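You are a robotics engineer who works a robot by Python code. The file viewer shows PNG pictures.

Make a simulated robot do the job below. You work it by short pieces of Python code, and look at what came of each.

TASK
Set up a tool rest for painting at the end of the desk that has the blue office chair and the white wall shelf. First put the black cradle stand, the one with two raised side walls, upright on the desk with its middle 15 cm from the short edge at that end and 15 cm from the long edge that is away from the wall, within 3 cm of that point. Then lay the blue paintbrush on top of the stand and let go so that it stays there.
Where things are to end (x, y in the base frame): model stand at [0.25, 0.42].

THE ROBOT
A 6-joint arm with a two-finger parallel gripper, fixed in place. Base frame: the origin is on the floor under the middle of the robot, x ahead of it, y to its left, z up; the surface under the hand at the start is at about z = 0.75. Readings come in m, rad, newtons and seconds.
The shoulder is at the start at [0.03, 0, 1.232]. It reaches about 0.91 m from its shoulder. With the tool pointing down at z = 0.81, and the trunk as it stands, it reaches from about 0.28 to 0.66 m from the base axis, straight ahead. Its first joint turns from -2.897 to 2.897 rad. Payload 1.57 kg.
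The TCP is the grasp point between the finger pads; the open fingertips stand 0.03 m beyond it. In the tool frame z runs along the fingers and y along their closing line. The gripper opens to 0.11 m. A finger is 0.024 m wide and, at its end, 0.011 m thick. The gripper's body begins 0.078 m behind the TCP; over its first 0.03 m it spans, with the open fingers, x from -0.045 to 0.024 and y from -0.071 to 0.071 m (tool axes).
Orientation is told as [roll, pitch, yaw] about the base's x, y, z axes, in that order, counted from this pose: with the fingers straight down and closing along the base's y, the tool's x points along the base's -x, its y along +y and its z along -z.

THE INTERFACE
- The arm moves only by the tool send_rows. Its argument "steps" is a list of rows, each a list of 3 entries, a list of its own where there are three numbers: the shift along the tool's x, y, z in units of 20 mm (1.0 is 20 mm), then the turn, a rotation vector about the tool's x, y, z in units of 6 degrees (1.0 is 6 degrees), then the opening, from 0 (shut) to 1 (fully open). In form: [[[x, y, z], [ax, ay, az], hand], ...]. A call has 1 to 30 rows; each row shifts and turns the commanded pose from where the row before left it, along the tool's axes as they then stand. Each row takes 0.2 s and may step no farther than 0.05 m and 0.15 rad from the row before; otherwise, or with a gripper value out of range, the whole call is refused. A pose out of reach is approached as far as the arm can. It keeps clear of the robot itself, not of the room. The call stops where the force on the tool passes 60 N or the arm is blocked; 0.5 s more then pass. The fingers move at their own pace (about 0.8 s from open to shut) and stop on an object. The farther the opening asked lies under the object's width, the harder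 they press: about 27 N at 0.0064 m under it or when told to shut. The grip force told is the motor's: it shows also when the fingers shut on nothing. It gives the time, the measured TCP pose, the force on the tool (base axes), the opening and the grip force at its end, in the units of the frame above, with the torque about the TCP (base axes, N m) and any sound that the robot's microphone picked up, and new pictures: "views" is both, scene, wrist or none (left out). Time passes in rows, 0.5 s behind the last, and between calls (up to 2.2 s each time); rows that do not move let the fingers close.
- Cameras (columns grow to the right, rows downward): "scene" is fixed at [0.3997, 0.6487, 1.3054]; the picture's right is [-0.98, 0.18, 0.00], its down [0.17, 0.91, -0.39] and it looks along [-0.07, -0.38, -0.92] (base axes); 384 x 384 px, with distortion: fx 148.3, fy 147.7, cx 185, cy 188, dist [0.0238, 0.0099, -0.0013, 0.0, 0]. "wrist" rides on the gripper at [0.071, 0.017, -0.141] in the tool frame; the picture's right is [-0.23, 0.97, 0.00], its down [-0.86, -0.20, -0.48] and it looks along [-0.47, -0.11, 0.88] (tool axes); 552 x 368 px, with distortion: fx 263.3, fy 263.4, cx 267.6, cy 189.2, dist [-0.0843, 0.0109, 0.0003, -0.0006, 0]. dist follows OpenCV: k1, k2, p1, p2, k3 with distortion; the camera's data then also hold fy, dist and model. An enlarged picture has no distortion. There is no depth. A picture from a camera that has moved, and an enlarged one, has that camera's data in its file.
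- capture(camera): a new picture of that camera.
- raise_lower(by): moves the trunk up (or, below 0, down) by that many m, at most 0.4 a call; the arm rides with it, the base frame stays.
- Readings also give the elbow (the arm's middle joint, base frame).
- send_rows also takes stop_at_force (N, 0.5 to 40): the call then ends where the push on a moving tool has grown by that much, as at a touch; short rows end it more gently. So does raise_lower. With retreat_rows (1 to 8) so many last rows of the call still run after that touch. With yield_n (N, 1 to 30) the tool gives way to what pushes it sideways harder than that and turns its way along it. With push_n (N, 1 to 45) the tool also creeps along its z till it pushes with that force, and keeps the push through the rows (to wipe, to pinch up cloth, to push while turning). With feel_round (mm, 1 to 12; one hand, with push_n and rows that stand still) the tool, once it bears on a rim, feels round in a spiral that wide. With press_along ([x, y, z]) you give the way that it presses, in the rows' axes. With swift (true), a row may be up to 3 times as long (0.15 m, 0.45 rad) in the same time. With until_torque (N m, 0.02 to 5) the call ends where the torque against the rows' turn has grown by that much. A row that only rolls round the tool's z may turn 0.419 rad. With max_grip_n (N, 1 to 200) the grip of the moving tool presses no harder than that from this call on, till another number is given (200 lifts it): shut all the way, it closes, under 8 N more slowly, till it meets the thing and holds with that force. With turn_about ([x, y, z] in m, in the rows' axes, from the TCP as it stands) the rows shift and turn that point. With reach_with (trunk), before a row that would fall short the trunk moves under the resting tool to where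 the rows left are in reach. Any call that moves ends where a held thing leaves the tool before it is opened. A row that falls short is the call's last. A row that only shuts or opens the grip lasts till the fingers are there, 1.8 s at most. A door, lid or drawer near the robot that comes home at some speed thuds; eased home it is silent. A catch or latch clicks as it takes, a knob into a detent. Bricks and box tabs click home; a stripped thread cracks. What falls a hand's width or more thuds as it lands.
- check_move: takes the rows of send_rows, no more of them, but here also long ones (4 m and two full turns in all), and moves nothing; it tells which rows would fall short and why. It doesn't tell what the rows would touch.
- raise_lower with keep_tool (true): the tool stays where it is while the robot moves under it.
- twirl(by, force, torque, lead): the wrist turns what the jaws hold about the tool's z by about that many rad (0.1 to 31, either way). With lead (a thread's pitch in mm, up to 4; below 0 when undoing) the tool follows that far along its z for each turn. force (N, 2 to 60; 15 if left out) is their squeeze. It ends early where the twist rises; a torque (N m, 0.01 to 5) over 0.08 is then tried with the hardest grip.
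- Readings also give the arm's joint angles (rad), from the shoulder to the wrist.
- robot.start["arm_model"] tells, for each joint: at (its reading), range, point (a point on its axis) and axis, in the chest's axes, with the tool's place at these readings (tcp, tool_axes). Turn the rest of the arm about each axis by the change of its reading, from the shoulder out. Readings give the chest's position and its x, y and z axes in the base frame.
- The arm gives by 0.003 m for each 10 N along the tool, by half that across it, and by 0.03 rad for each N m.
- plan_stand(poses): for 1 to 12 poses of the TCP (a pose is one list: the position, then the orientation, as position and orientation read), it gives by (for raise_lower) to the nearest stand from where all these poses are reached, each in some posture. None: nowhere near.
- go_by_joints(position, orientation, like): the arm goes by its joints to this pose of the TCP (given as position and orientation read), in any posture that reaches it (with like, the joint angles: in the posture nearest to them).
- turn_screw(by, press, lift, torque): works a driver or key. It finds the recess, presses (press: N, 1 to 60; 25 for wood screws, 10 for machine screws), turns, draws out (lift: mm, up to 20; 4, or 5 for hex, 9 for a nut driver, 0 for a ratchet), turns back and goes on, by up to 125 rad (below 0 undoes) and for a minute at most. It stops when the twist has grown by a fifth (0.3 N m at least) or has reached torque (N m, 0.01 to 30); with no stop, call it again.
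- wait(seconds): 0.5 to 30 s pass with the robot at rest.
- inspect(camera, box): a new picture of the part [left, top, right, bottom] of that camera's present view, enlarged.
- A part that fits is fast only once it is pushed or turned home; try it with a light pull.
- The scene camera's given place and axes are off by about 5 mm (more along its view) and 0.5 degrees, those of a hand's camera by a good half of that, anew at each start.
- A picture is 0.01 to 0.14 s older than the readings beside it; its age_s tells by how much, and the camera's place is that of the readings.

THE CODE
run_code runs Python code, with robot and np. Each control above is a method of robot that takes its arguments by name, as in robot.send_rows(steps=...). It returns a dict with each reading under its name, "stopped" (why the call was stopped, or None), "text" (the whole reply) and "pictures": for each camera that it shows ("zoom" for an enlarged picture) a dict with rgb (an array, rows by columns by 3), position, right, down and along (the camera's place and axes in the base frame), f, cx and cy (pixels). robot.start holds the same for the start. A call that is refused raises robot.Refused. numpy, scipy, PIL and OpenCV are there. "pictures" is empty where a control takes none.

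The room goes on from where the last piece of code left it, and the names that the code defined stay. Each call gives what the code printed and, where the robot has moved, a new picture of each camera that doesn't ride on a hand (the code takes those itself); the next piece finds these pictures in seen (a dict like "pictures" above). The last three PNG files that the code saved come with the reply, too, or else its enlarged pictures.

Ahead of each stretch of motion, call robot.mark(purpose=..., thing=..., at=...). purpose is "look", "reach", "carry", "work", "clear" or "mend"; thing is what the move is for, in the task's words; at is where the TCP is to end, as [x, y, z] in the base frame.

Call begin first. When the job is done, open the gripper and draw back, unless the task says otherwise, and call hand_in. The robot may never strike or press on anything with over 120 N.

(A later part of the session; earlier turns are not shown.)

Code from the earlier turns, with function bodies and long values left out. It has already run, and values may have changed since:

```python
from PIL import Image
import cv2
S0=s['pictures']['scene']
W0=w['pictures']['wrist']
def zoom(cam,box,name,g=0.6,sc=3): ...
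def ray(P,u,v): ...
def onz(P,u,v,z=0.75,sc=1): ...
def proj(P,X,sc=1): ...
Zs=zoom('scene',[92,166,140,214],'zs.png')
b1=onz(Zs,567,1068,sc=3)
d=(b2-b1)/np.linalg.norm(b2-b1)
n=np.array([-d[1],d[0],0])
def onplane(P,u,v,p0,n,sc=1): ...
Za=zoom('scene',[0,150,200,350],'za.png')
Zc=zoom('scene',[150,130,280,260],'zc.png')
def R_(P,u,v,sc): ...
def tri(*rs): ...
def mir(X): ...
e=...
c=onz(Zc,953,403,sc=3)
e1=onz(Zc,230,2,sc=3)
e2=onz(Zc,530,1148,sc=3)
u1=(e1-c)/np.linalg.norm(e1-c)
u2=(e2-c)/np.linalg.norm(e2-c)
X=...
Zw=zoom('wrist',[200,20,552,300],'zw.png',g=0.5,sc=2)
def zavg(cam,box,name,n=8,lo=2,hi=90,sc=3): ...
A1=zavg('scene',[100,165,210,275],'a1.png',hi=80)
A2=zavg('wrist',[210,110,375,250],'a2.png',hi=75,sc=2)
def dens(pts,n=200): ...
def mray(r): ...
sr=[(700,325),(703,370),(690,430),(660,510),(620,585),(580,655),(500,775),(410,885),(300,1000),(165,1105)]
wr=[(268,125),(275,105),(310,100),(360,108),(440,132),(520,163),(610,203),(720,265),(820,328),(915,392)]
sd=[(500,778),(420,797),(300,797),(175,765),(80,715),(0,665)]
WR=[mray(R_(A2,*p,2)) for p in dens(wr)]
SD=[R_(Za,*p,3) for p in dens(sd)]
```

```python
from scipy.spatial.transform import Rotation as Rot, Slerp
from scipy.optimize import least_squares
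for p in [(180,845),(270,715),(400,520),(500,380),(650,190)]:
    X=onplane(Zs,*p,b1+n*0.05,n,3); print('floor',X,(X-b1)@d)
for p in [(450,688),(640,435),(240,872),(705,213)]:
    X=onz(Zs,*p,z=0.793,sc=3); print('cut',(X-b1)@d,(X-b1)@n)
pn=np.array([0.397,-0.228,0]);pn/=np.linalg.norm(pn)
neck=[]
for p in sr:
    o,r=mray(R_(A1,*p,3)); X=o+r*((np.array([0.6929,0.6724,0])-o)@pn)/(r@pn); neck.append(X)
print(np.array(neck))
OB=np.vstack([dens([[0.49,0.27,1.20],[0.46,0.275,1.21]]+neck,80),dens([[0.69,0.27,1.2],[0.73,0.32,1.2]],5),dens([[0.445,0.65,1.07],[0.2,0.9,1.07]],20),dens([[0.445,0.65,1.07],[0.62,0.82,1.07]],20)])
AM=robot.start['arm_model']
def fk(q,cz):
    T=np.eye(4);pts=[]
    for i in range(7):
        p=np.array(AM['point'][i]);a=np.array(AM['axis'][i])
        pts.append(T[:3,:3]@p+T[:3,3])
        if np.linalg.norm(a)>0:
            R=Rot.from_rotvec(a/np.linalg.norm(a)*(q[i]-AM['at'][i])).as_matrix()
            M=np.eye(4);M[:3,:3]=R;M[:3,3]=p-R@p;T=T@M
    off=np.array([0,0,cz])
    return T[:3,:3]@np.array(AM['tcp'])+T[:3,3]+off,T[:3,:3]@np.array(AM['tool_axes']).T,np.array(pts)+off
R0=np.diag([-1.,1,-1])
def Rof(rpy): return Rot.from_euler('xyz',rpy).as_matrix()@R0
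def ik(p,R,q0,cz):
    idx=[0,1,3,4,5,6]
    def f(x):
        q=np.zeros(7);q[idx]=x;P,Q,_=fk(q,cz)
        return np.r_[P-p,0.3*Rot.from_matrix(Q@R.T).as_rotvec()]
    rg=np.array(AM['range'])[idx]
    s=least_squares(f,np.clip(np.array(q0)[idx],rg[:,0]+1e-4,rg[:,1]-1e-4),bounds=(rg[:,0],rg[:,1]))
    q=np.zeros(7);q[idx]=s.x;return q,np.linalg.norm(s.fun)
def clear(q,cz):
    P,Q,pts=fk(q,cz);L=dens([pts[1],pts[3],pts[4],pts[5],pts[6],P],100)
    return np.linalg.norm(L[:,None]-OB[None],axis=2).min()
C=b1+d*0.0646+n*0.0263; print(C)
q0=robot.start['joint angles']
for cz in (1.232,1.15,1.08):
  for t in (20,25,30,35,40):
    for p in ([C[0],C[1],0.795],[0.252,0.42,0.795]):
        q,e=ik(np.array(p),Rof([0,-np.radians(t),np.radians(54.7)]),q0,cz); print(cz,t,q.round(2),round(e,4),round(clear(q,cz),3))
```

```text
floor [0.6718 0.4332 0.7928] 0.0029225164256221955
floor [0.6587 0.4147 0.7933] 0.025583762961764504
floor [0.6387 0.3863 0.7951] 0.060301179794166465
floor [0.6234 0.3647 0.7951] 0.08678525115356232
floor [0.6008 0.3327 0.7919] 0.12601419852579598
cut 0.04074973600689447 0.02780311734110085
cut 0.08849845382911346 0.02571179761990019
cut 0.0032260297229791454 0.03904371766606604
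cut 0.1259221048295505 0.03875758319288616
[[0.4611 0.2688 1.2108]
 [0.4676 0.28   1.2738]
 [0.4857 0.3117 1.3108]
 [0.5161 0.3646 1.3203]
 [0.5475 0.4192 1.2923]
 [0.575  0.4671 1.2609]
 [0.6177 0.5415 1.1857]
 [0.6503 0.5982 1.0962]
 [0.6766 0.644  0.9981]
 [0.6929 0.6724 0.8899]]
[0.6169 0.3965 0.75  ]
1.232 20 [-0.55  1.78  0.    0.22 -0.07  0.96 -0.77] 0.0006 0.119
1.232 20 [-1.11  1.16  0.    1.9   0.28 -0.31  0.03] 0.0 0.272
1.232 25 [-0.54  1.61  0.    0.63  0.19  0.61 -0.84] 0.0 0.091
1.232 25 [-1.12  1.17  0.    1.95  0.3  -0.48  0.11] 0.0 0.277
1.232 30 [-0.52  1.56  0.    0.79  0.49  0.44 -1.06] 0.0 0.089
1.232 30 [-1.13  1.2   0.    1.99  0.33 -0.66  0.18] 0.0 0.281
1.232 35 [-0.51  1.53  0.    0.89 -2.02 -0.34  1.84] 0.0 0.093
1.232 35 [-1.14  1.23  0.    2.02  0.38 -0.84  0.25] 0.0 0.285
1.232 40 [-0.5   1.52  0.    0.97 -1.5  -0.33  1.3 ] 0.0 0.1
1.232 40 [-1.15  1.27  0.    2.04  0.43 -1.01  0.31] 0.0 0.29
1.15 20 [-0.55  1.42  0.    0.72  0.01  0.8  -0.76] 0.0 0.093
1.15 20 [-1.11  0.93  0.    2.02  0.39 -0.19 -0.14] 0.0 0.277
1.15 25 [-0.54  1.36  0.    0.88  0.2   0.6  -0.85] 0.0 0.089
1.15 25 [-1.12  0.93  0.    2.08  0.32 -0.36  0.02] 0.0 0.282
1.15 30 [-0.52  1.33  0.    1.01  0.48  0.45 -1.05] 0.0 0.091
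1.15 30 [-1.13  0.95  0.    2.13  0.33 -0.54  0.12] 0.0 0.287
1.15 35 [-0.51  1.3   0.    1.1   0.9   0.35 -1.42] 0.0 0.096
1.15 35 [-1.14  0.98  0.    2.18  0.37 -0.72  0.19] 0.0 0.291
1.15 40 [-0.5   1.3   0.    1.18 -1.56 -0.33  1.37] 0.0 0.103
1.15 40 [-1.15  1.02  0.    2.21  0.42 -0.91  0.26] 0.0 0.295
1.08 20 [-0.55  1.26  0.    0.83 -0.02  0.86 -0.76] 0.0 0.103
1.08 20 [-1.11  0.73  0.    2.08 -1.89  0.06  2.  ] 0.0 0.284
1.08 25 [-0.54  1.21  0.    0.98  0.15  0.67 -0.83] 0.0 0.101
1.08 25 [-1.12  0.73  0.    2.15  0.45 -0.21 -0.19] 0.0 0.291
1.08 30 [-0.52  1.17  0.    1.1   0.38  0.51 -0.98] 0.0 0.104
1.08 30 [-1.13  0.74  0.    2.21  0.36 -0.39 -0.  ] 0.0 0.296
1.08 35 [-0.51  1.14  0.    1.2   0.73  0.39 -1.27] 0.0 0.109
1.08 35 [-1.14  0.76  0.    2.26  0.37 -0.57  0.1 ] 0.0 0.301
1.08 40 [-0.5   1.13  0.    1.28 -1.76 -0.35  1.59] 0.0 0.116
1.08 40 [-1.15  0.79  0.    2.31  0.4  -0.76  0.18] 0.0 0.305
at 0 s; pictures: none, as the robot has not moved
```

```python
o,r=mray(R_(A1,652,328,3))
for z in (1.1,1.15,1.18,1.2,1.22):
    X=o+r*(z-o[2])/r[2]; print(X,proj(S0,X))
for cz in (1.05,1.02):
  for t in (10,13,16,20):
    for p,yw in (([C[0],C[1],0.797],54.7),([C[0]-.02,C[1]-.02,0.855],54.7),([0.5,.38,0.83],54.7),([0.5,.38,0.88],54.7),([0.252,0.42,0.797],45)):
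        q,e=ik(np.array(p),Rof([0,-np.radians(t),np.radians(yw)]),[-.7,1,0,1.3,0,.7,-.7],cz); print(cz,t,np.round(p,2),q.round(2),round(e,4),round(clear(q,cz),3))
Zt=zoom('scene',[40,0,170,100],'zt.png',g=0.8,sc=2)
```

```text
[0.4837 0.3068 1.1   ] [[114.6526  83.1671]]
[0.4884 0.2879 1.15  ] [[98.4137 45.609 ]]
[0.4912 0.2766 1.18  ] [[85.1546 15.3009]]
[0.493 0.269 1.2  ] [[ 73.9274 -10.1163]]
[0.4949 0.2615 1.22  ] [[ 59.7916 -41.8307]]
1.05 10 [0.62 0.4  0.8 ] [-0.57  1.49  0.    0.22 -0.37  1.5  -0.83] 0.004 0.146
1.05 10 [0.6  0.38 0.86] [-0.56  1.15  0.    0.73 -0.29  1.3  -0.78] 0.0 0.069
1.05 10 [0.5  0.38 0.83] [-0.66  0.9   0.    1.33 -0.15  0.87 -0.57] 0.0 0.091
1.05 10 [0.5  0.38 0.88] [-0.66  0.82  0.    1.31 -0.19  0.99 -0.6 ] 0.0 0.067
1.05 10 [0.25 0.42 0.8 ] [-1.11  0.68  0.    1.94 -0.26  0.42  0.37] 0.0 0.28
1.05 13 [0.62 0.4  0.8 ] [-0.56  1.36  0.    0.5  -0.26  1.27 -0.78] 0.0 0.126
1.05 13 [0.6  0.38 0.86] [-0.55  1.1   0.    0.85 -0.21  1.16 -0.76] 0.0 0.066
1.05 13 [0.5  0.38 0.83] [-0.65  0.87  0.    1.4  -0.09  0.76 -0.58] 0.0 0.093
1.05 13 [0.5  0.38 0.88] [-0.65  0.79  0.    1.38 -0.13  0.88 -0.6 ] 0.0 0.069
1.05 13 [0.25 0.42 0.8 ] [-1.12  0.67  0.    1.98 -0.35  0.33  0.5 ] 0.0 0.285
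1.05 16 [0.62 0.4  0.8 ] [-0.56  1.27  0.    0.68 -0.16  1.09 -0.76] 0.0 0.115
1.05 16 [0.6  0.38 0.86] [-0.55  1.05  0.    0.96 -0.13  1.03 -0.76] 0.0 0.065
1.05 16 [0.5  0.38 0.83] [-0.65  0.85  0.    1.46 -0.01  0.66 -0.6 ] 0.0 0.097
1.05 16 [0.5  0.38 0.88] [-0.65  0.76  0.    1.44 -0.07  0.78 -0.61] 0.0 0.072
1.05 16 [0.25 0.42 0.8 ] [-1.13  0.66  0.    2.03 -0.52  0.25  0.72] 0.0 0.291
1.05 20 [0.62 0.4  0.8 ] [-0.55  1.2   0.    0.85 -0.04  0.91 -0.76] 0.0 0.108
1.05 20 [0.6  0.38 0.86] [-0.54  1.    0.    1.07 -0.03  0.88 -0.78] 0.0 0.067
1.05 20 [0.5  0.38 0.83] [-0.64  0.82  0.    1.54  0.11  0.53 -0.65] 0.0 0.103
1.05 20 [0.5  0.38 0.88] [-0.64  0.73  0.    1.52  0.03  0.65 -0.64] 0.0 0.078
1.05 20 [0.25 0.42 0.8 ] [-1.15  0.65  0.    2.08 -1.02  0.17  1.27] 0.0 0.298
1.02 10 [0.62 0.4  0.8 ] [-0.57  1.44  0.    0.22 -0.39  1.56 -0.85] 0.004 0.153
1.02 10 [0.6  0.38 0.86] [-0.56  1.12  0.    0.69 -0.32  1.38 -0.81] 0.0 0.078
1.02 10 [0.5  0.38 0.83] [-0.66  0.85  0.    1.32 -0.18  0.94 -0.59] 0.0 0.097
1.02 10 [0.5  0.38 0.88] [-0.66  0.78  0.    1.28 -0.22  1.06 -0.62] 0.0 0.071
1.02 10 [0.25 0.42 0.8 ] [-1.11  0.62  0.    1.93 -0.26  0.5   0.32] 0.0 0.283
1.02 13 [0.62 0.4  0.8 ] [-0.56  1.31  0.    0.5  -0.28  1.32 -0.79] 0.0 0.133
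1.02 13 [0.6  0.38 0.86] [-0.55  1.06  0.    0.83 -0.24  1.23 -0.78] 0.0 0.074
1.02 13 [0.5  0.38 0.83] [-0.65  0.82  0.    1.39 -0.12  0.83 -0.59] 0.0 0.099
1.02 13 [0.5  0.38 0.88] [-0.65  0.75  0.    1.35 -0.16  0.96 -0.61] 0.0 0.073
1.02 13 [0.25 0.42 0.8 ] [-1.12  0.6   0.    1.98 -0.32  0.41  0.43] 0.0 0.289
1.02 16 [0.62 0.4  0.8 ] [-0.56  1.22  0.    0.69 -0.18  1.14 -0.77] 0.0 0.123
1.02 16 [0.6  0.38 0.86] [-0.55  1.01  0.    0.93 -0.16  1.1  -0.77] 0.0 0.073
1.02 16 [0.5  0.38 0.83] [-0.65  0.8   0.    1.45 -0.05  0.73 -0.6 ] 0.0 0.103
1.02 16 [0.5  0.38 0.88] [-0.65  0.72  0.    1.42 -0.1   0.86 -0.61] 0.0 0.076
1.02 16 [0.25 0.42 0.8 ] [-1.13  0.59  0.    2.03 -0.43  0.32  0.59] 0.0 0.295
1.02 20 [0.62 0.4  0.8 ] [-0.55  1.15  0.    0.85 -0.07  0.96 -0.77] 0.0 0.117
1.02 20 [0.6  0.38 0.86] [-0.54  0.96  0.    1.06 -0.06  0.95 -0.78] 0.0 0.075
1.02 20 [0.5  0.38 0.83] [-0.64  0.77  0.    1.53  0.06  0.6  -0.64] 0.0 0.109
1.02 20 [0.5  0.38 0.88] [-0.64  0.69  0.    1.5  -0.01  0.73 -0.64] 0.0 0.082
1.02 20 [0.25 0.42 0.8 ] [-1.15  0.57  0.    2.08 -0.72  0.23  0.94] 0.0 0.302
at 0 s; pictures: zt.png
```

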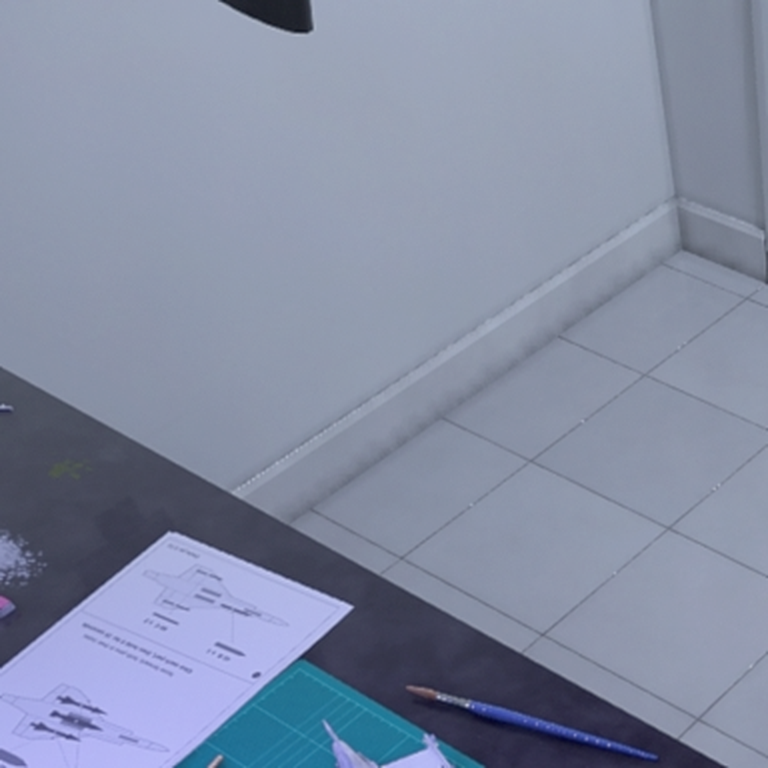

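```python
Zu=zoom('scene',[120,126,176,182],'zu.png',g=0.5)
im=np.array(Image.fromarray(S0['rgb']).resize((1152,1152),Image.LANCZOS))
P,Q,pts=fk(q0,1.2317)
L=dens([pts[4],pts[5],pts[6],P],40)
for X in L:
    uv=proj(S0,X,3)[0]
    if abs(uv).max()<3000: cv2.circle(im,tuple(int(x) for x in uv),3,(255,255,0),-1)
Image.fromarray(im).save('arm.png')
for cz in (1.055,1.02):
  for t in (15,18):
    for s,z in ((0.12,0.835),(0.09,0.83),(0.05,0.815),(0.005,0.797),(0.005,0.82),(0.005,0.85)):
        p=C+d*s;p[2]=z
        q,e=ik(p,Rof([0,-np.radians(t),np.radians(54.7)]),[-.7,1,0,1.3,0,.7,-.7],cz); print(cz,t,np.round(p,3),q.round(2),round(e,4),round(clear(q,cz),3))
```

```text
1.055 15 [0.548 0.299 0.835] [-0.47  0.85  0.    1.46  0.03  0.71 -0.82] 0.0 0.093
1.055 15 [0.565 0.323 0.83 ] [-0.5   0.93  0.    1.31 -0.02  0.79 -0.79] 0.0 0.085
1.055 15 [0.588 0.356 0.815] [-0.53  1.06  0.    1.08 -0.08  0.89 -0.76] 0.0 0.087
1.055 15 [0.614 0.392 0.797] [-0.56  1.27  0.    0.69 -0.17  1.1  -0.76] 0.0 0.112
1.055 15 [0.614 0.392 0.82 ] [-0.56  1.24  0.    0.7  -0.19  1.14 -0.76] 0.0 0.097
1.055 15 [0.614 0.392 0.85 ] [-0.56  1.19  0.    0.69 -0.21  1.2  -0.78] 0.0 0.076
1.055 18 [0.548 0.299 0.835] [-0.46  0.83  0.    1.51  0.13  0.63 -0.88] 0.0 0.101
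1.055 18 [0.565 0.323 0.83 ] [-0.49  0.9   0.    1.37  0.07  0.69 -0.83] 0.0 0.09
1.055 18 [0.588 0.356 0.815] [-0.52  1.03  0.    1.16  0.    0.79 -0.79] 0.0 0.089
1.055 18 [0.614 0.392 0.797] [-0.55  1.22  0.    0.82 -0.09  0.96 -0.76] 0.0 0.107
1.055 18 [0.614 0.392 0.82 ] [-0.55  1.18  0.    0.83 -0.1   0.99 -0.76] 0.0 0.092
1.055 18 [0.614 0.392 0.85 ] [-0.55  1.14  0.    0.82 -0.13  1.05 -0.77] 0.0 0.073
1.02 15 [0.548 0.299 0.835] [-0.47  0.79  0.    1.45 -0.02  0.79 -0.82] 0.0 0.101
1.02 15 [0.565 0.323 0.83 ] [-0.5   0.87  0.    1.3  -0.06  0.86 -0.79] 0.0 0.093
1.02 15 [0.588 0.356 0.815] [-0.53  1.01  0.    1.07 -0.11  0.97 -0.77] 0.0 0.096
1.02 15 [0.614 0.392 0.797] [-0.56  1.22  0.    0.7  -0.2   1.16 -0.77] 0.0 0.121
1.02 15 [0.614 0.392 0.82 ] [-0.56  1.19  0.    0.69 -0.22  1.21 -0.78] 0.0 0.106
1.02 15 [0.614 0.392 0.85 ] [-0.56  1.16  0.    0.66 -0.24  1.28 -0.8 ] 0.0 0.086
1.02 18 [0.548 0.299 0.835] [-0.46  0.77  0.    1.5   0.08  0.71 -0.87] 0.0 0.108
1.02 18 [0.565 0.323 0.83 ] [-0.49  0.84  0.    1.37  0.03  0.77 -0.83] 0.0 0.099
1.02 18 [0.588 0.356 0.815] [-0.52  0.97  0.    1.15 -0.03  0.86 -0.79] 0.0 0.099
1.02 18 [0.614 0.392 0.797] [-0.55  1.16  0.    0.82 -0.11  1.02 -0.76] 0.0 0.116
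1.02 18 [0.614 0.392 0.82 ] [-0.55  1.13  0.    0.82 -0.13  1.06 -0.77] 0.0 0.102
1.02 18 [0.614 0.392 0.85 ] [-0.55  1.09  0.    0.79 -0.16  1.14 -0.78] 0.0 0.082
at 0 s; pictures: zu.png, arm.png
```

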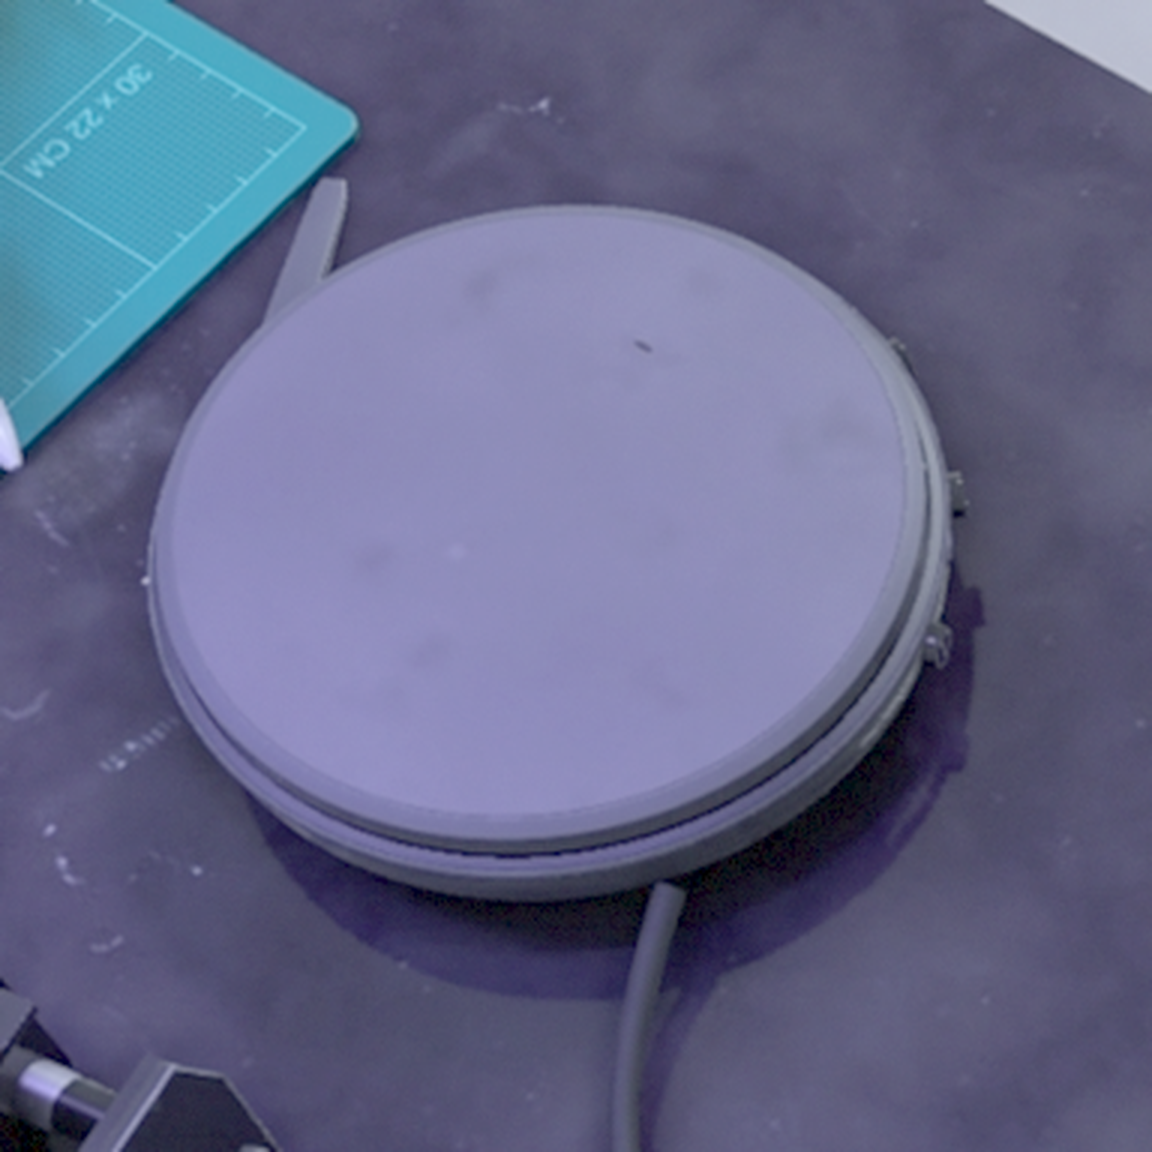

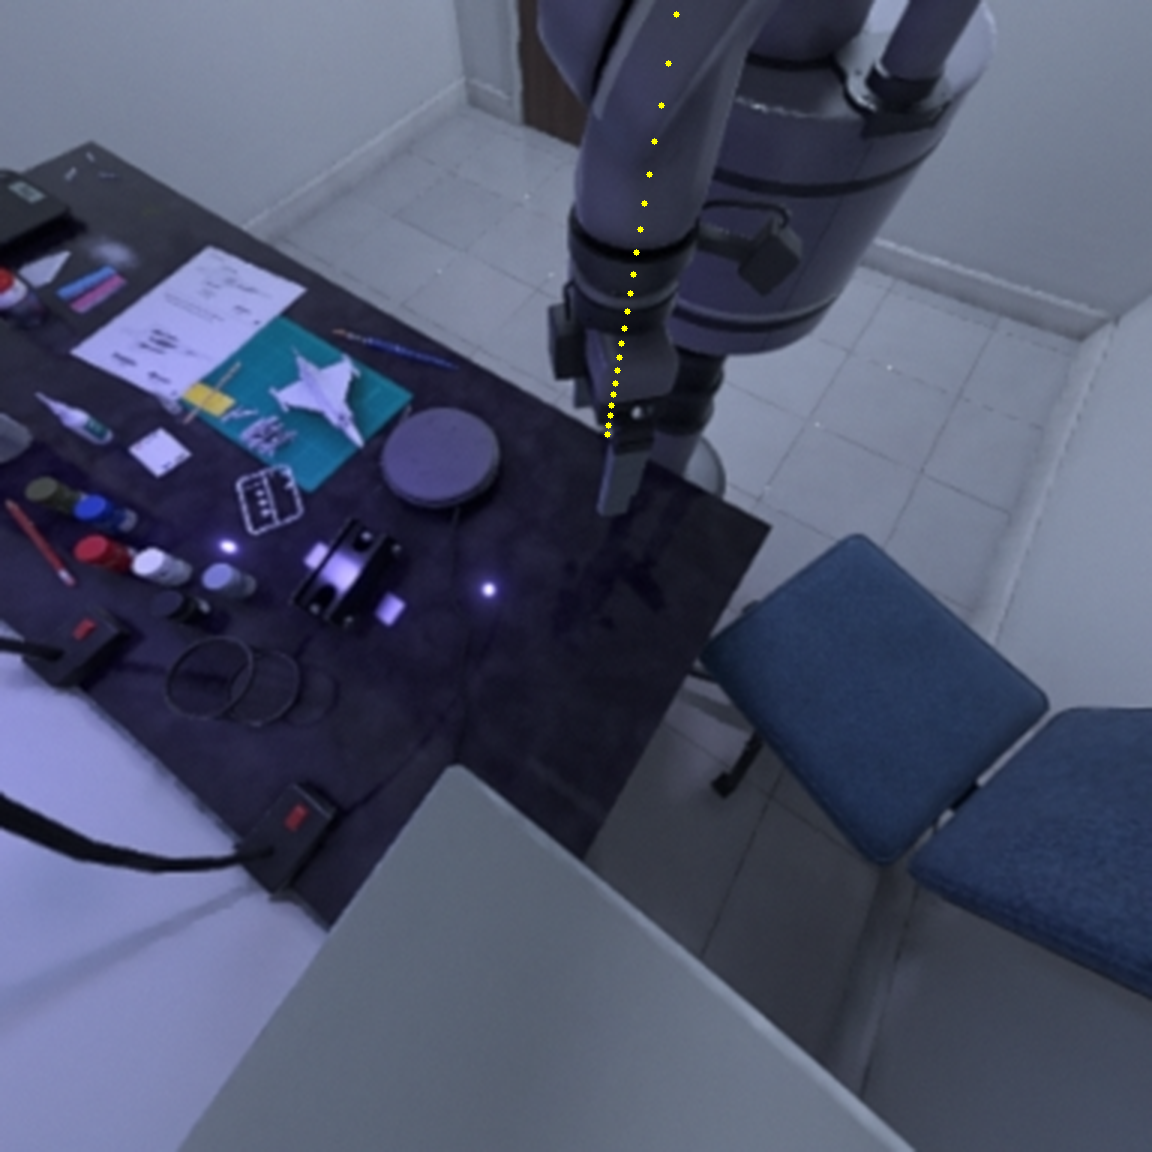

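```python
from scipy.interpolate import PchipInterpolator
def plan(st,wps,op=None,v=0.035,w=0.11,nmin=3):
    # wps: [x,y,z,roll,pitch,yaw(deg)]
    W=np.array([list(st['position'])+list(np.degrees(st['orientation']))]+[list(x) for x in wps],float)
    c=np.maximum(np.linalg.norm(np.diff(W[:,:3],axis=0),axis=1)/v,np.radians(np.linalg.norm(np.diff(W[:,3:],axis=0),axis=1))/w)
    s=np.r_[0,np.cumsum(c)]; f=PchipInterpolator(s,W)
    N=max(nmin,int(np.ceil(s[-1]+1.6)))
    wt=np.ones(N); wt[0]=.5; wt[-1]=.35
    if N>4: wt[1]=.85; wt[-2]=.7
    ts=np.r_[0,np.cumsum(wt)]/wt.sum()*s[-1]
    X=f(ts); rows=[]; poses=[]
    for i in range(N):
        Ra=Rof(np.radians(X[i,3:]));Rb=Rof(np.radians(X[i+1,3:]))
        o=op(ts[i+1]/s[-1]) if callable(op) else op
        rows.append([(Ra.T@(X[i+1,:3]-X[i,:3])/0.02).tolist(),(np.degrees(Rot.from_matrix(Ra.T@Rb).as_rotvec())/6).tolist(),float(o)])
        poses.append((X[i+1,:3],Rb))
    return rows,poses
def audit(poses,q,cz):
    for p,R in poses:
        q,e=ik(p,R,q,cz); print(p.round(3),q.round(2),round(e,4),round(clear(q,cz),3))
rows,poses=plan(robot.start,[[0.44,0.42,0.885,0,-8,28],[0.54,0.415,0.855,0,-15,48],[0.612,0.390,0.852,0,-16,54.7]],op=1.0)
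q1,e=ik(np.array(robot.start['position']),R0,q0,1.02);print(q1,e,clear(q1,1.02))
audit(poses,q1,1.02)
print(tri(R_(Zu,530,835,3),mray(R_(Zu,560,1000,3))))
print('cup',onz(Za,480,465,sc=3),onz(Za,385,445,z=0.85,sc=3))
```

```text
[-0.9656  0.4548  0.      1.4893 -0.4051  1.4175  0.5605] 3.350760960798679e-13 0.19971874628156816
[0.323 0.407 0.974] [-0.95  0.49  0.    1.48 -0.4   1.38  0.52] 0.0 0.193
[0.345 0.412 0.951] [-0.93  0.55  0.    1.46 -0.4   1.31  0.44] 0.0 0.182
[0.372 0.416 0.928] [-0.9   0.61  0.    1.43 -0.39  1.24  0.34] 0.0 0.168
[0.399 0.418 0.907] [-0.87  0.67  0.    1.39 -0.38  1.17  0.24] 0.0 0.155
[0.427 0.42  0.891] [-0.83  0.72  0.    1.35 -0.36  1.12  0.12] 0.0 0.141
[0.455 0.42  0.878] [-0.79  0.77  0.    1.31 -0.34  1.06 -0.01] 0.0 0.126
[0.484 0.419 0.867] [-0.75  0.82  0.    1.27 -0.29  1.   -0.16] 0.0 0.111
[0.514 0.417 0.859] [-0.71  0.87  0.    1.2  -0.24  0.97 -0.33] 0.0 0.096
[0.545 0.414 0.855] [-0.66  0.93  0.    1.09 -0.2   1.01 -0.49] 0.0 0.084
[0.577 0.405 0.853] [-0.61  1.01  0.    0.94 -0.19  1.08 -0.64] 0.0 0.077
[0.6   0.395 0.852] [-0.57  1.07  0.    0.82 -0.2   1.16 -0.74] 0.0 0.079
[0.612 0.39  0.852] [-0.55  1.11  0.    0.74 -0.21  1.22 -0.79] 0.0 0.081
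(array([0.5033, 0.3128, 0.7809]), [0.0046, 0.0046])
cup [0.7321 0.5142 0.75  ] [0.7205 0.5193 0.85  ]
at 0 s; pictures: none, as the robot has not moved
```

```python
robot.mark(purpose='reach',thing='black cradle stand',at=[0.614,0.392,0.797])
st=robot.raise_lower(by=-0.21,keep_tool=True); print(st['text'])
if not st['stopped']:
    rows,poses=plan(st,[[0.43,0.415,0.888,0,-9,30],[0.535,0.405,0.856,0,-16,52]],op=1.0)
    ck=robot.check_move(steps=rows); print(ck['text'])
    st=robot.send_rows(steps=rows,views='wrist'); print(st['text'])
    W1=robot.capture(camera='wrist')['pictures']['wrist']
def show(P,name,g=0.6,sc=2):
    im=(255*(P['rgb']/255.)**g).astype(np.uint8);h,w=im.shape[:2]
    Image.fromarray(im).resize((w*sc,h*sc),Image.LANCZOS).save(name)
show(W1,'w.png')
Zt=zoom('scene',[40,0,260,220],'zt.png',g=0.7,sc=2)
```

```text
t: 3.6
position: [0.3092, 0.4041, 0.9894]
orientation: [-0.001, -0.001, 0.0]
contact_force: [-0.3, 0.2, -0.2]
moment: [-0.03, -0.04, 0.05]
opening: 0.1099
grasp_force: 0.0
joint angles: [-0.967, 0.454, 0.0, 1.497, -0.403, 1.41, 0.565]
elbow: [0.1356, 0.1484, 1.3137]
trunk travel left (down, up): [-0.015, 0.575]
chest position: [-0.0003, -0.0008, 1.0235]
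chest axes: [[1.0, 0.0, 0.0], [0.0, 1.0, 0.0], [0.0, 0.0, 1.0]]
every row is in reach
t: 6.3
position: [0.5344, 0.4064, 0.8552]
orientation: [-0.003, -0.281, 0.908]
contact_force: [-0.5, -0.2, 0.0]
moment: [0.04, 0.0, 0.01]
opening: 0.1099
grasp_force: 0.0
joint angles: [-0.653, 0.883, 0.0, 1.199, -0.147, 0.922, -0.557]
elbow: [0.2604, 0.1737, 1.2118]
joints allow a turn about the tool's z of: [3.491, -2.443]
trunk travel left (down, up): [-0.015, 0.575]
chest position: [-0.0003, -0.0008, 1.0235]
chest axes: [[1.0, 0.0, 0.0001], [0.0, 1.0, -0.0001], [-0.0001, 0.0001, 1.0]]
at 6 s; pictures: scene, w.png, zt.png
```

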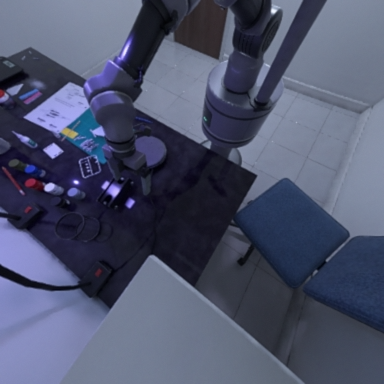

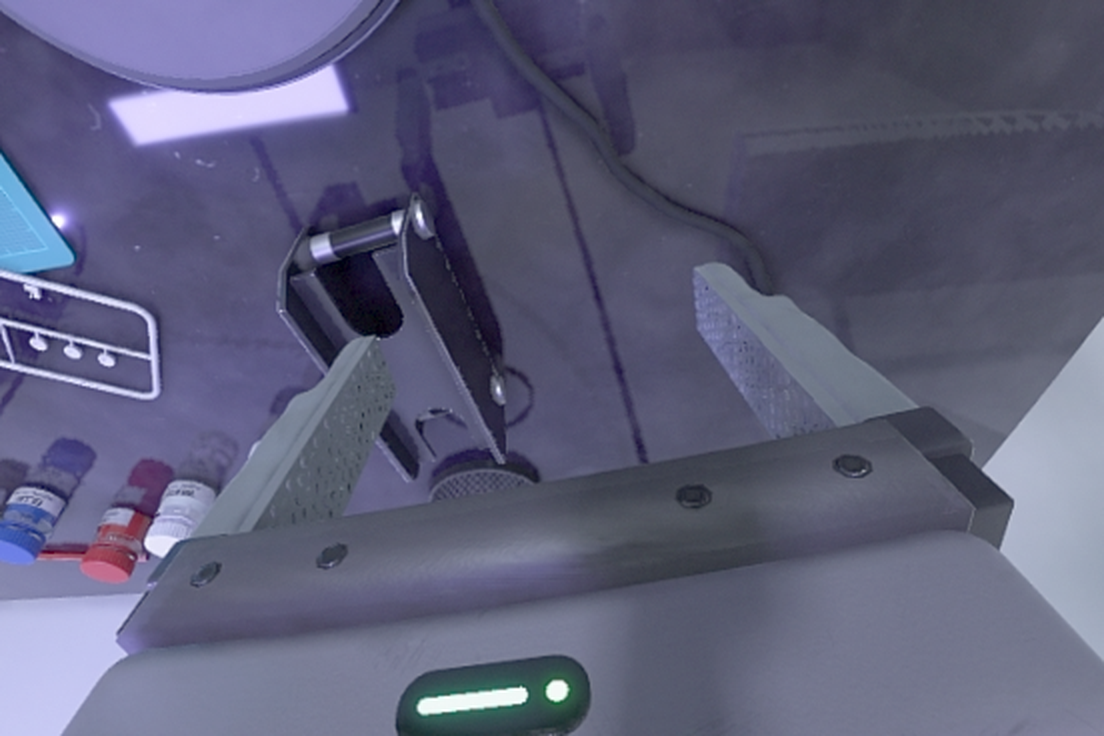

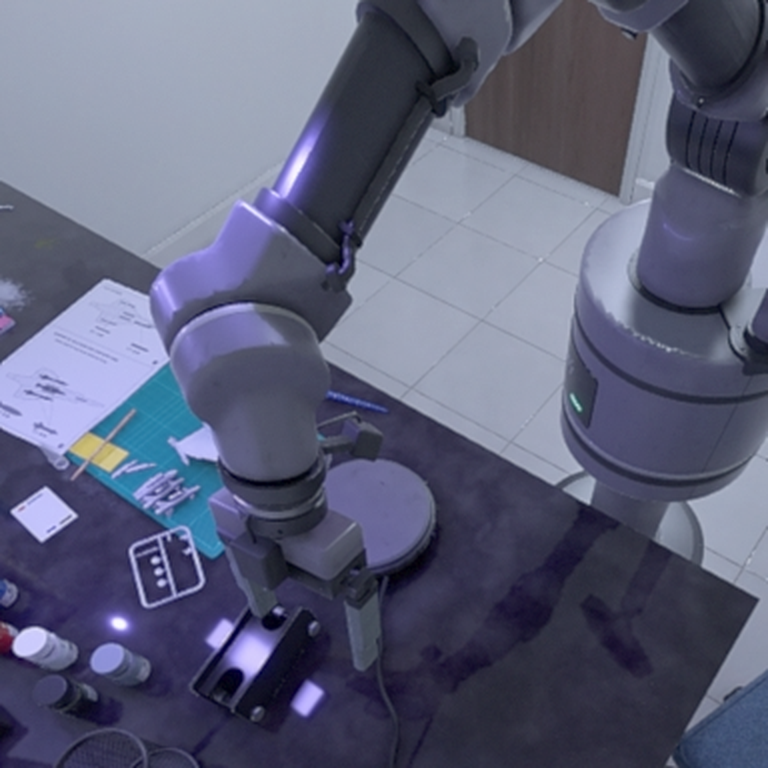

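```python
Z1=zoom('wrist',[120,90,280,250],'z1.png',g=0.5,sc=3)
def corners(C,yaw,h=0.0572):
    a=np.array([np.cos(yaw),np.sin(yaw),0]);b=np.array([-a[1],a[0],0])
    return [C+a*i*0.0587+b*j*0.0263+[0,0,h] for i in(-1,1) for j in(-1,1)]+[C+a*i*0.0646+b*j*0.0263 for i in(-1,1) for j in(-1,1)]
def over(P,name,pts,sc):
    im=np.array(Image.open(name))
    for X in pts: cv2.circle(im,tuple(int(x) for x in proj(P,X,sc)[0]),4,(255,255,0),-1)
    Image.fromarray(im).save(name)
over(Z1,'z1.png',corners(C,np.radians(54.7)),3)
```

```text
at 6 s; pictures: z1.png
```

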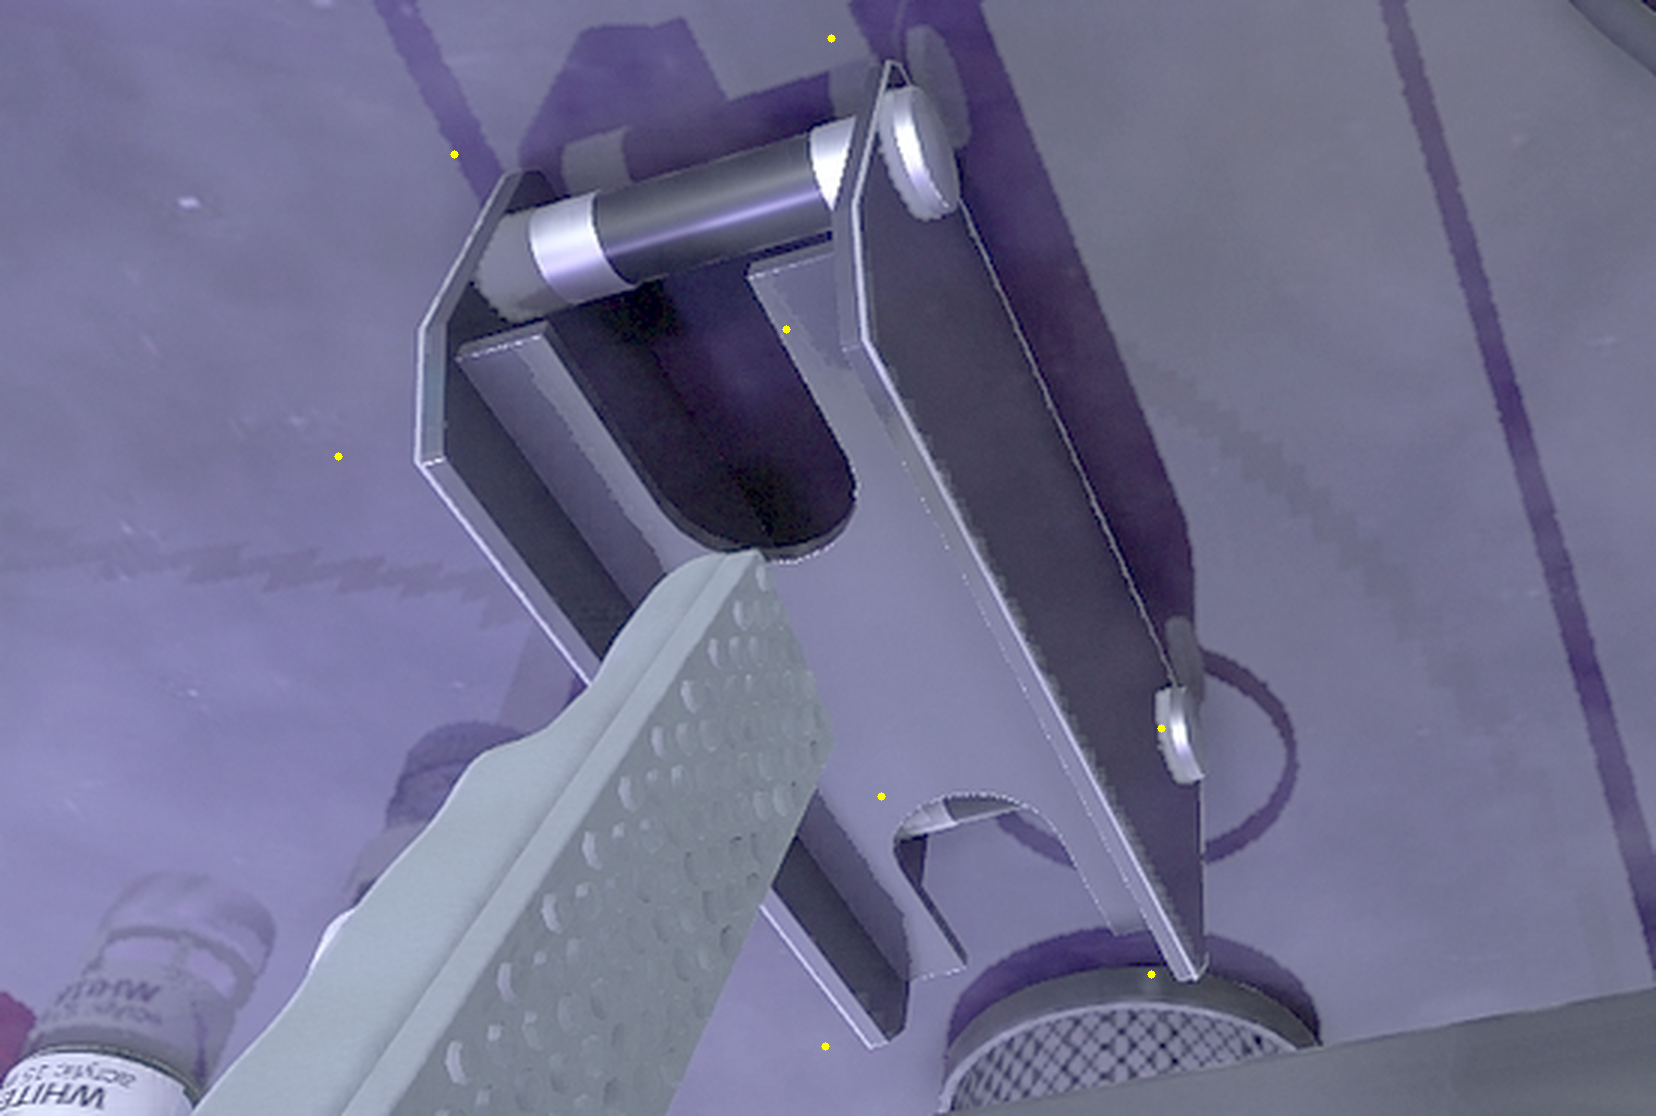

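```python
obs={0:(418,462),1:(865,343),2:(870,1048),3:(1200,978),4:(508,176),5:(900,62)}
def f(x):
    c=corners(np.array([x[0],x[1],x[2]]),x[3],x[4])
    return np.concatenate([proj(Z1,c[k],3)[0]-obs[k] for k in obs])
s=least_squares(f,[C[0],C[1],.75,.955,.057]);print(s.x,np.degrees(s.x[3]),s.fun.round(1))
for a,b in [((418,462),(583,160)),((865,343),(865,285)),((870,1048),(120,797)),((1200,978),(415,945))]:
    print(tri(R_(Z1,*a,3),R_(Zs,*b,3)))
C2=s.x[:3].copy();yw=s.x[3]
```

```text
[0.6133 0.4032 0.754  0.9448 0.0533] 54.13346705666705 [-1.3 -0.2  2.1 -3.   1.6  1.3 -2.   1.9  3.8 -0.3 -4.4  1.5]
(array([0.6014, 0.3389, 0.8099]), [0.003, 0.003])
(array([0.5579, 0.3694, 0.8119]), [0.0026, 0.0026])
(array([0.6692, 0.4331, 0.8098]), [0.0026, 0.0026])
(array([0.626 , 0.4637, 0.8104]), [0.0027, 0.0027])
at 6 s; pictures: none, as the robot has not moved
```

```python
C2=np.array([0.6135,0.4027,0]);yw=54.2
a=np.array([np.cos(np.radians(yw)),np.sin(np.radians(yw)),0]);b=np.array([-a[1],a[0],0])
p1=C2-a*0.02+b*0.012+[0,0,0.851]; p2=C2-a*0.009+b*0.001+[0,0,0.83]; G=C2-a*0.004+[0,0,0.80]
rows,poses=plan(st,[[*p1,0,-16,yw],[*p2,0,-16,yw],[*G,0,-16,yw]],op=lambda u:1.0 if u<0.8 else 0.8,v=0.02)
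audit(poses,st['joint angles'],1.0235)
robot.mark(purpose='reach',thing='black cradle stand',at=G.tolist())
print(robot.check_move(steps=rows)['text'])
st=robot.send_rows(steps=rows,views='wrist'); print(st['text'])
W2=st['pictures']['wrist'];show(W2,'w.png')
over(W2,'w.png',corners(C2+[0,0,.754],np.radians(yw),.0545),2)
Zt=zoom('scene',[40,0,260,220],'zt.png',g=0.7,sc=2)
```

```text
[0.545 0.403 0.855] [-0.64  0.91  0.    1.16 -0.15  0.94 -0.59] 0.0 0.078
[0.562 0.398 0.855] [-0.61  0.95  0.    1.08 -0.15  0.99 -0.65] 0.0 0.073
[0.579 0.395 0.853] [-0.59  0.99  0.    0.99 -0.16  1.05 -0.7 ] 0.0 0.073
[0.593 0.394 0.851] [-0.57  1.05  0.    0.89 -0.18  1.11 -0.73] 0.0 0.077
[0.605 0.395 0.836] [-0.57  1.12  0.    0.8  -0.19  1.14 -0.75] 0.0 0.09
[0.61  0.397 0.819] [-0.57  1.16  0.    0.75 -0.18  1.14 -0.75] 0.0 0.103
[0.611 0.399 0.807] [-0.57  1.19  0.    0.74 -0.18  1.12 -0.74] 0.0 0.113
[0.611 0.399 0.8  ] [-0.57  1.2   0.    0.73 -0.18  1.11 -0.74] 0.0 0.118
every row is in reach
t: 8.4
position: [0.6118, 0.4006, 0.7975]
orientation: [0.003, -0.279, 0.945]
contact_force: [0.3, -0.2, 0.6]
moment: [0.02, 0.03, -0.01]
opening: 0.088
grasp_force: 0.0
joint angles: [-0.567, 1.213, 0.0, 0.719, -0.175, 1.121, -0.745]
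elbow: [0.3129, 0.1783, 1.1072]
joints allow a turn about the tool's z of: [3.665, -2.269]
trunk travel left (down, up): [-0.015, 0.575]
chest position: [-0.0003, -0.0008, 1.0235]
chest axes: [[1.0, 0.0, 0.0], [0.0, 1.0, 0.0], [0.0, 0.0, 1.0]]
at 8 s; pictures: scene, w.png, zt.png
```

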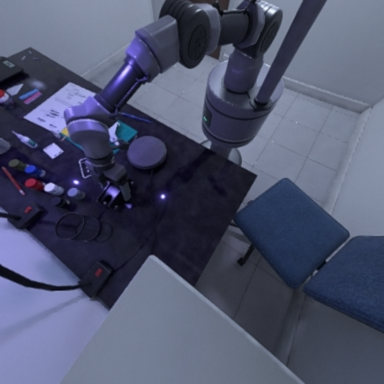

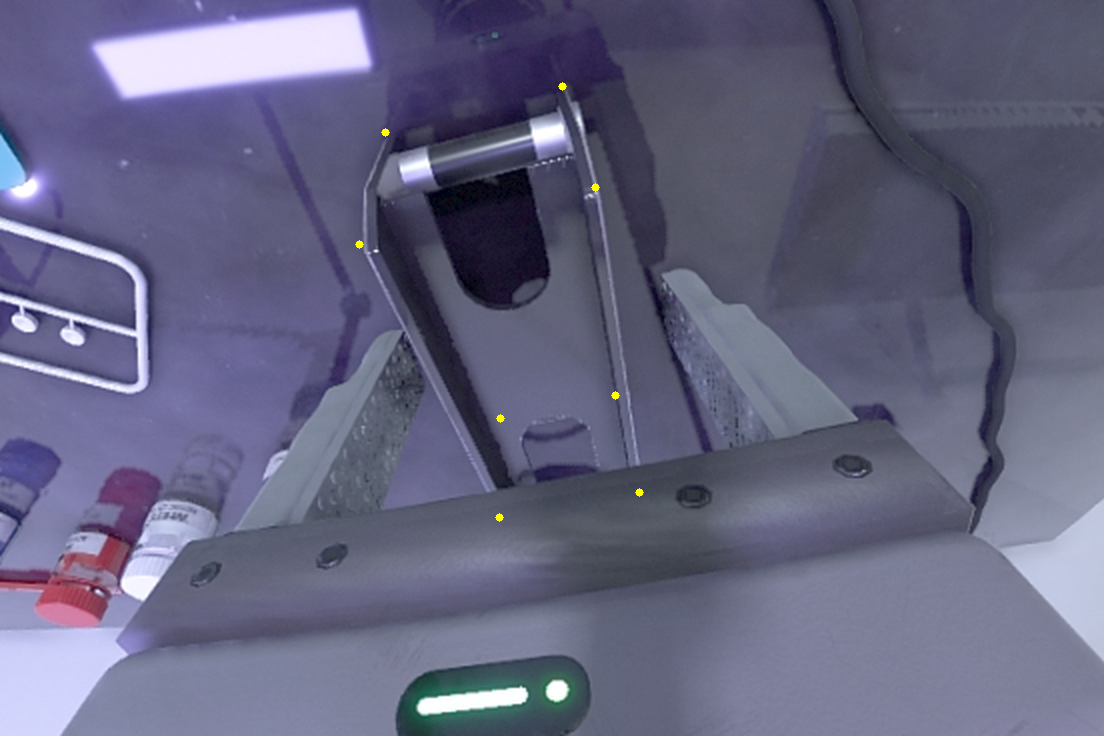

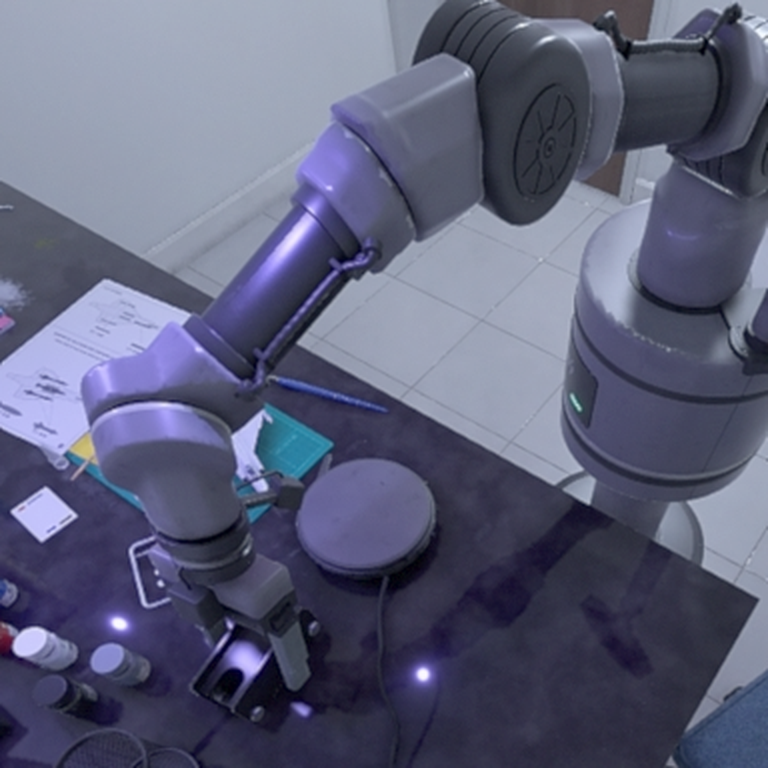

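```python
Z=[0,0,0]
st=robot.send_rows(steps=[[Z,Z,0.0]],views='wrist'); print(st['text'])
W3=st['pictures']['wrist'];show(W3,'w.png'); stG=st
T=np.array([0.251,0.42,0]); ywT=45.0
aT=np.array([np.cos(np.radians(ywT)),np.sin(np.radians(ywT)),0]);bT=np.array([-aT[1],aT[0],0])
PT=T-aT*0.003; zg=st['position'][2]
rows,poses=plan(st,[[0.606,0.401,zg+0.022,0,-16,54.2],[0.56,0.408,zg+0.035,0,-16,53],[0.40,0.418,zg+0.04,0,-16,48],[0.275,0.418,zg+0.027,0,-16,45],[PT[0],PT[1],zg+0.008,0,-16,45]],op=0.0,v=0.03)
audit(poses,st['joint angles'],1.0235);print(robot.check_move(steps=rows)['text'])
```

```text
t: 9.8
position: [0.6119, 0.4005, 0.7977]
orientation: [0.003, -0.279, 0.945]
contact_force: [0.7, -1.0, 0.2]
mean force: [-0.17, -0.08, 0.23]
moment: [0.07, -0.03, 0.02]
opening: 0.0527
grasp_force: 26.7
joint angles: [-0.567, 1.211, 0.0, 0.719, -0.175, 1.121, -0.745]
elbow: [0.3129, 0.1783, 1.1072]
joints allow a turn about the tool's z of: [3.665, -2.269]
trunk travel left (down, up): [-0.015, 0.575]
chest position: [-0.0003, -0.0008, 1.0235]
chest axes: [[1.0, 0.0, 0.0], [0.0, 1.0, 0.0], [0.0, 0.0, 1.0]]
[0.609 0.401 0.814] [-0.57  1.18  0.    0.74 -0.18  1.13 -0.74] 0.0 0.108
[0.594 0.403 0.826] [-0.59  1.1   0.    0.85 -0.17  1.08 -0.71] 0.0 0.095
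[0.563 0.408 0.832] [-0.62  1.    0.    1.05 -0.15  0.97 -0.63] 0.0 0.088
[0.534 0.41  0.834] [-0.66  0.92  0.    1.2  -0.13  0.88 -0.55] 0.0 0.094
[0.505 0.413 0.836] [-0.69  0.86  0.    1.32 -0.12  0.8  -0.47] 0.0 0.105
[0.476 0.415 0.837] [-0.73  0.8   0.    1.44 -0.12  0.73 -0.38] 0.0 0.121
[0.447 0.417 0.837] [-0.78  0.75  0.    1.54 -0.13  0.67 -0.29] 0.0 0.139
[0.418 0.418 0.838] [-0.82  0.7   0.    1.63 -0.14  0.62 -0.2 ] 0.0 0.159
[0.389 0.418 0.838] [-0.87  0.65  0.    1.72 -0.16  0.57 -0.1 ] 0.0 0.181
[0.359 0.418 0.836] [-0.92  0.61  0.    1.8  -0.2   0.52  0.02] 0.0 0.204
[0.329 0.418 0.834] [-0.97  0.58  0.    1.88 -0.24  0.48  0.15] 0.0 0.228
[0.3   0.418 0.83 ] [-1.03  0.56  0.    1.94 -0.29  0.44  0.29] 0.0 0.253
[0.273 0.418 0.824] [-1.08  0.55  0.    1.99 -0.34  0.4   0.41] 0.0 0.275
[0.257 0.418 0.813] [-1.12  0.56  0.    2.02 -0.39  0.36  0.52] 0.0 0.289
[0.249 0.418 0.806] [-1.14  0.57  0.    2.04 -0.42  0.33  0.58] 0.0 0.296
every row is in reach
at 10 s; pictures: scene, w.png
```

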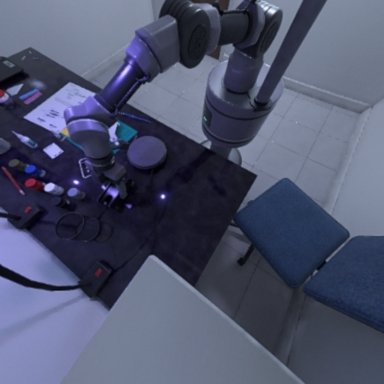

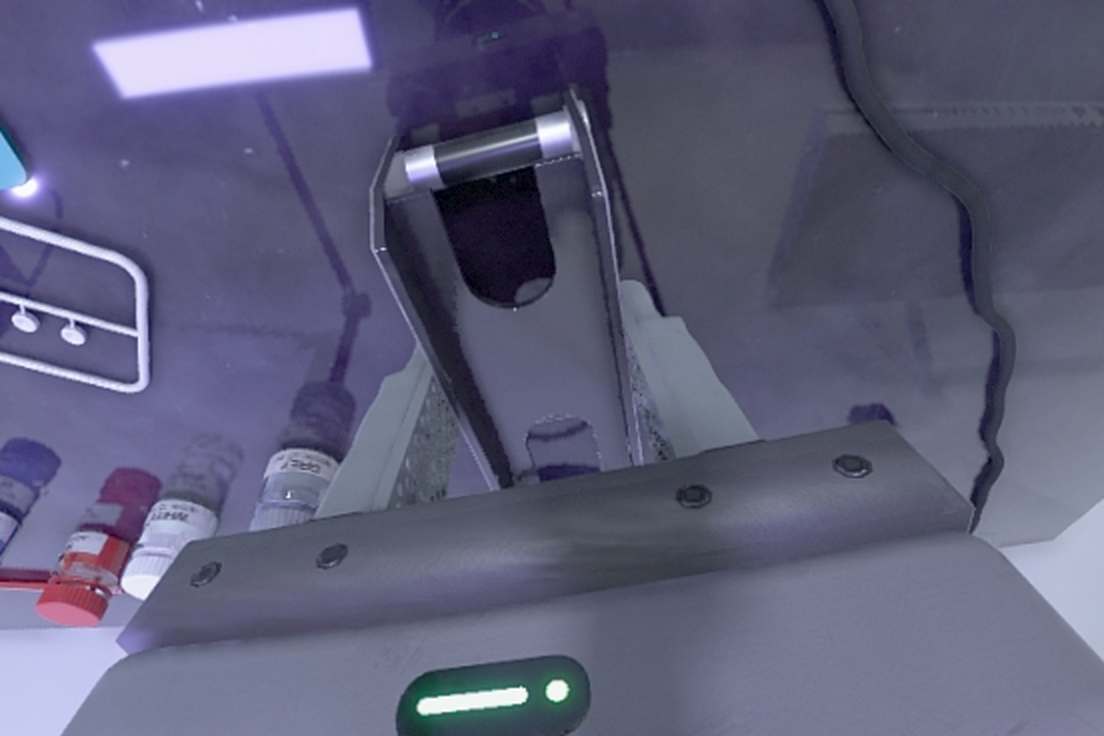

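```python
rows,poses=plan(st,[[0.606,0.402,zg+0.022,0,-16,54.2],[0.56,0.418,zg+0.036,0,-16,53],[0.40,0.426,zg+0.04,0,-16,48],[0.275,0.419,zg+0.027,0,-16,45],[PT[0],PT[1],zg+0.008,0,-16,45]],op=0.0,v=0.03)
robot.mark(purpose='carry',thing='black cradle stand',at=[PT[0],PT[1],zg])
st=robot.send_rows(steps=rows,views='wrist'); print(st['text'])
show(st['pictures']['wrist'],'w0.png')
if not st['stopped'] and st['opening']>0.05:
    R=Rof(st['orientation'])
    dn=(R.T@np.array([0,0,-0.002])/0.02).tolist()
    st=robot.send_rows(steps=[[dn,Z,0.0]]*6,stop_at_force=3,views='wrist'); print(st['text'])
    W4=st['pictures']['wrist'];show(W4,'w.png')
Zt=zoom('scene',[160,140,260,240],'zt.png',g=0.6,sc=3)
```

```text
t: 13.2
position: [0.2484, 0.4145, 0.8046]
orientation: [0.0, -0.279, 0.784]
contact_force: [-0.3, -0.1, -1.4]
moment: [0.01, 0.01, -0.03]
opening: 0.0527
grasp_force: 26.7
joint angles: [-1.134, 0.564, 0.0, 2.047, -0.429, 0.328, 0.588]
elbow: [0.1201, 0.1956, 1.2904]
joints allow a turn about the tool's z of: [2.443, -3.491]
trunk travel left (down, up): [-0.015, 0.575]
chest position: [-0.0003, -0.0008, 1.0235]
chest axes: [[1.0, 0.0, 0.0], [0.0, 1.0, 0.0], [0.0, 0.0, 1.0]]
t: 15.0
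position: [0.2484, 0.4154, 0.7985]
orientation: [0.0, -0.279, 0.784]
contact_force: [-0.1, -0.4, 0.7]
moment: [0.06, 0.0, 0.01]
opening: 0.0527
grasp_force: 26.4
joint angles: [-1.136, 0.579, 0.0, 2.051, -0.445, 0.307, 0.618]
elbow: [0.1247, 0.1992, 1.2891]
joints allow a turn about the tool's z of: [2.443, -3.665]
trunk travel left (down, up): [-0.016, 0.574]
chest position: [-0.0003, -0.0008, 1.0235]
chest axes: [[1.0, 0.0, 0.0], [0.0, 1.0, 0.0], [0.0, 0.0, 1.0]]
stopped in row 6: the force on the tool changed by as much as was asked; the commanded pose now lies on the row's line, as far along as the tool got
at 15 s; pictures: scene, w0.png, w.png, zt.png
```

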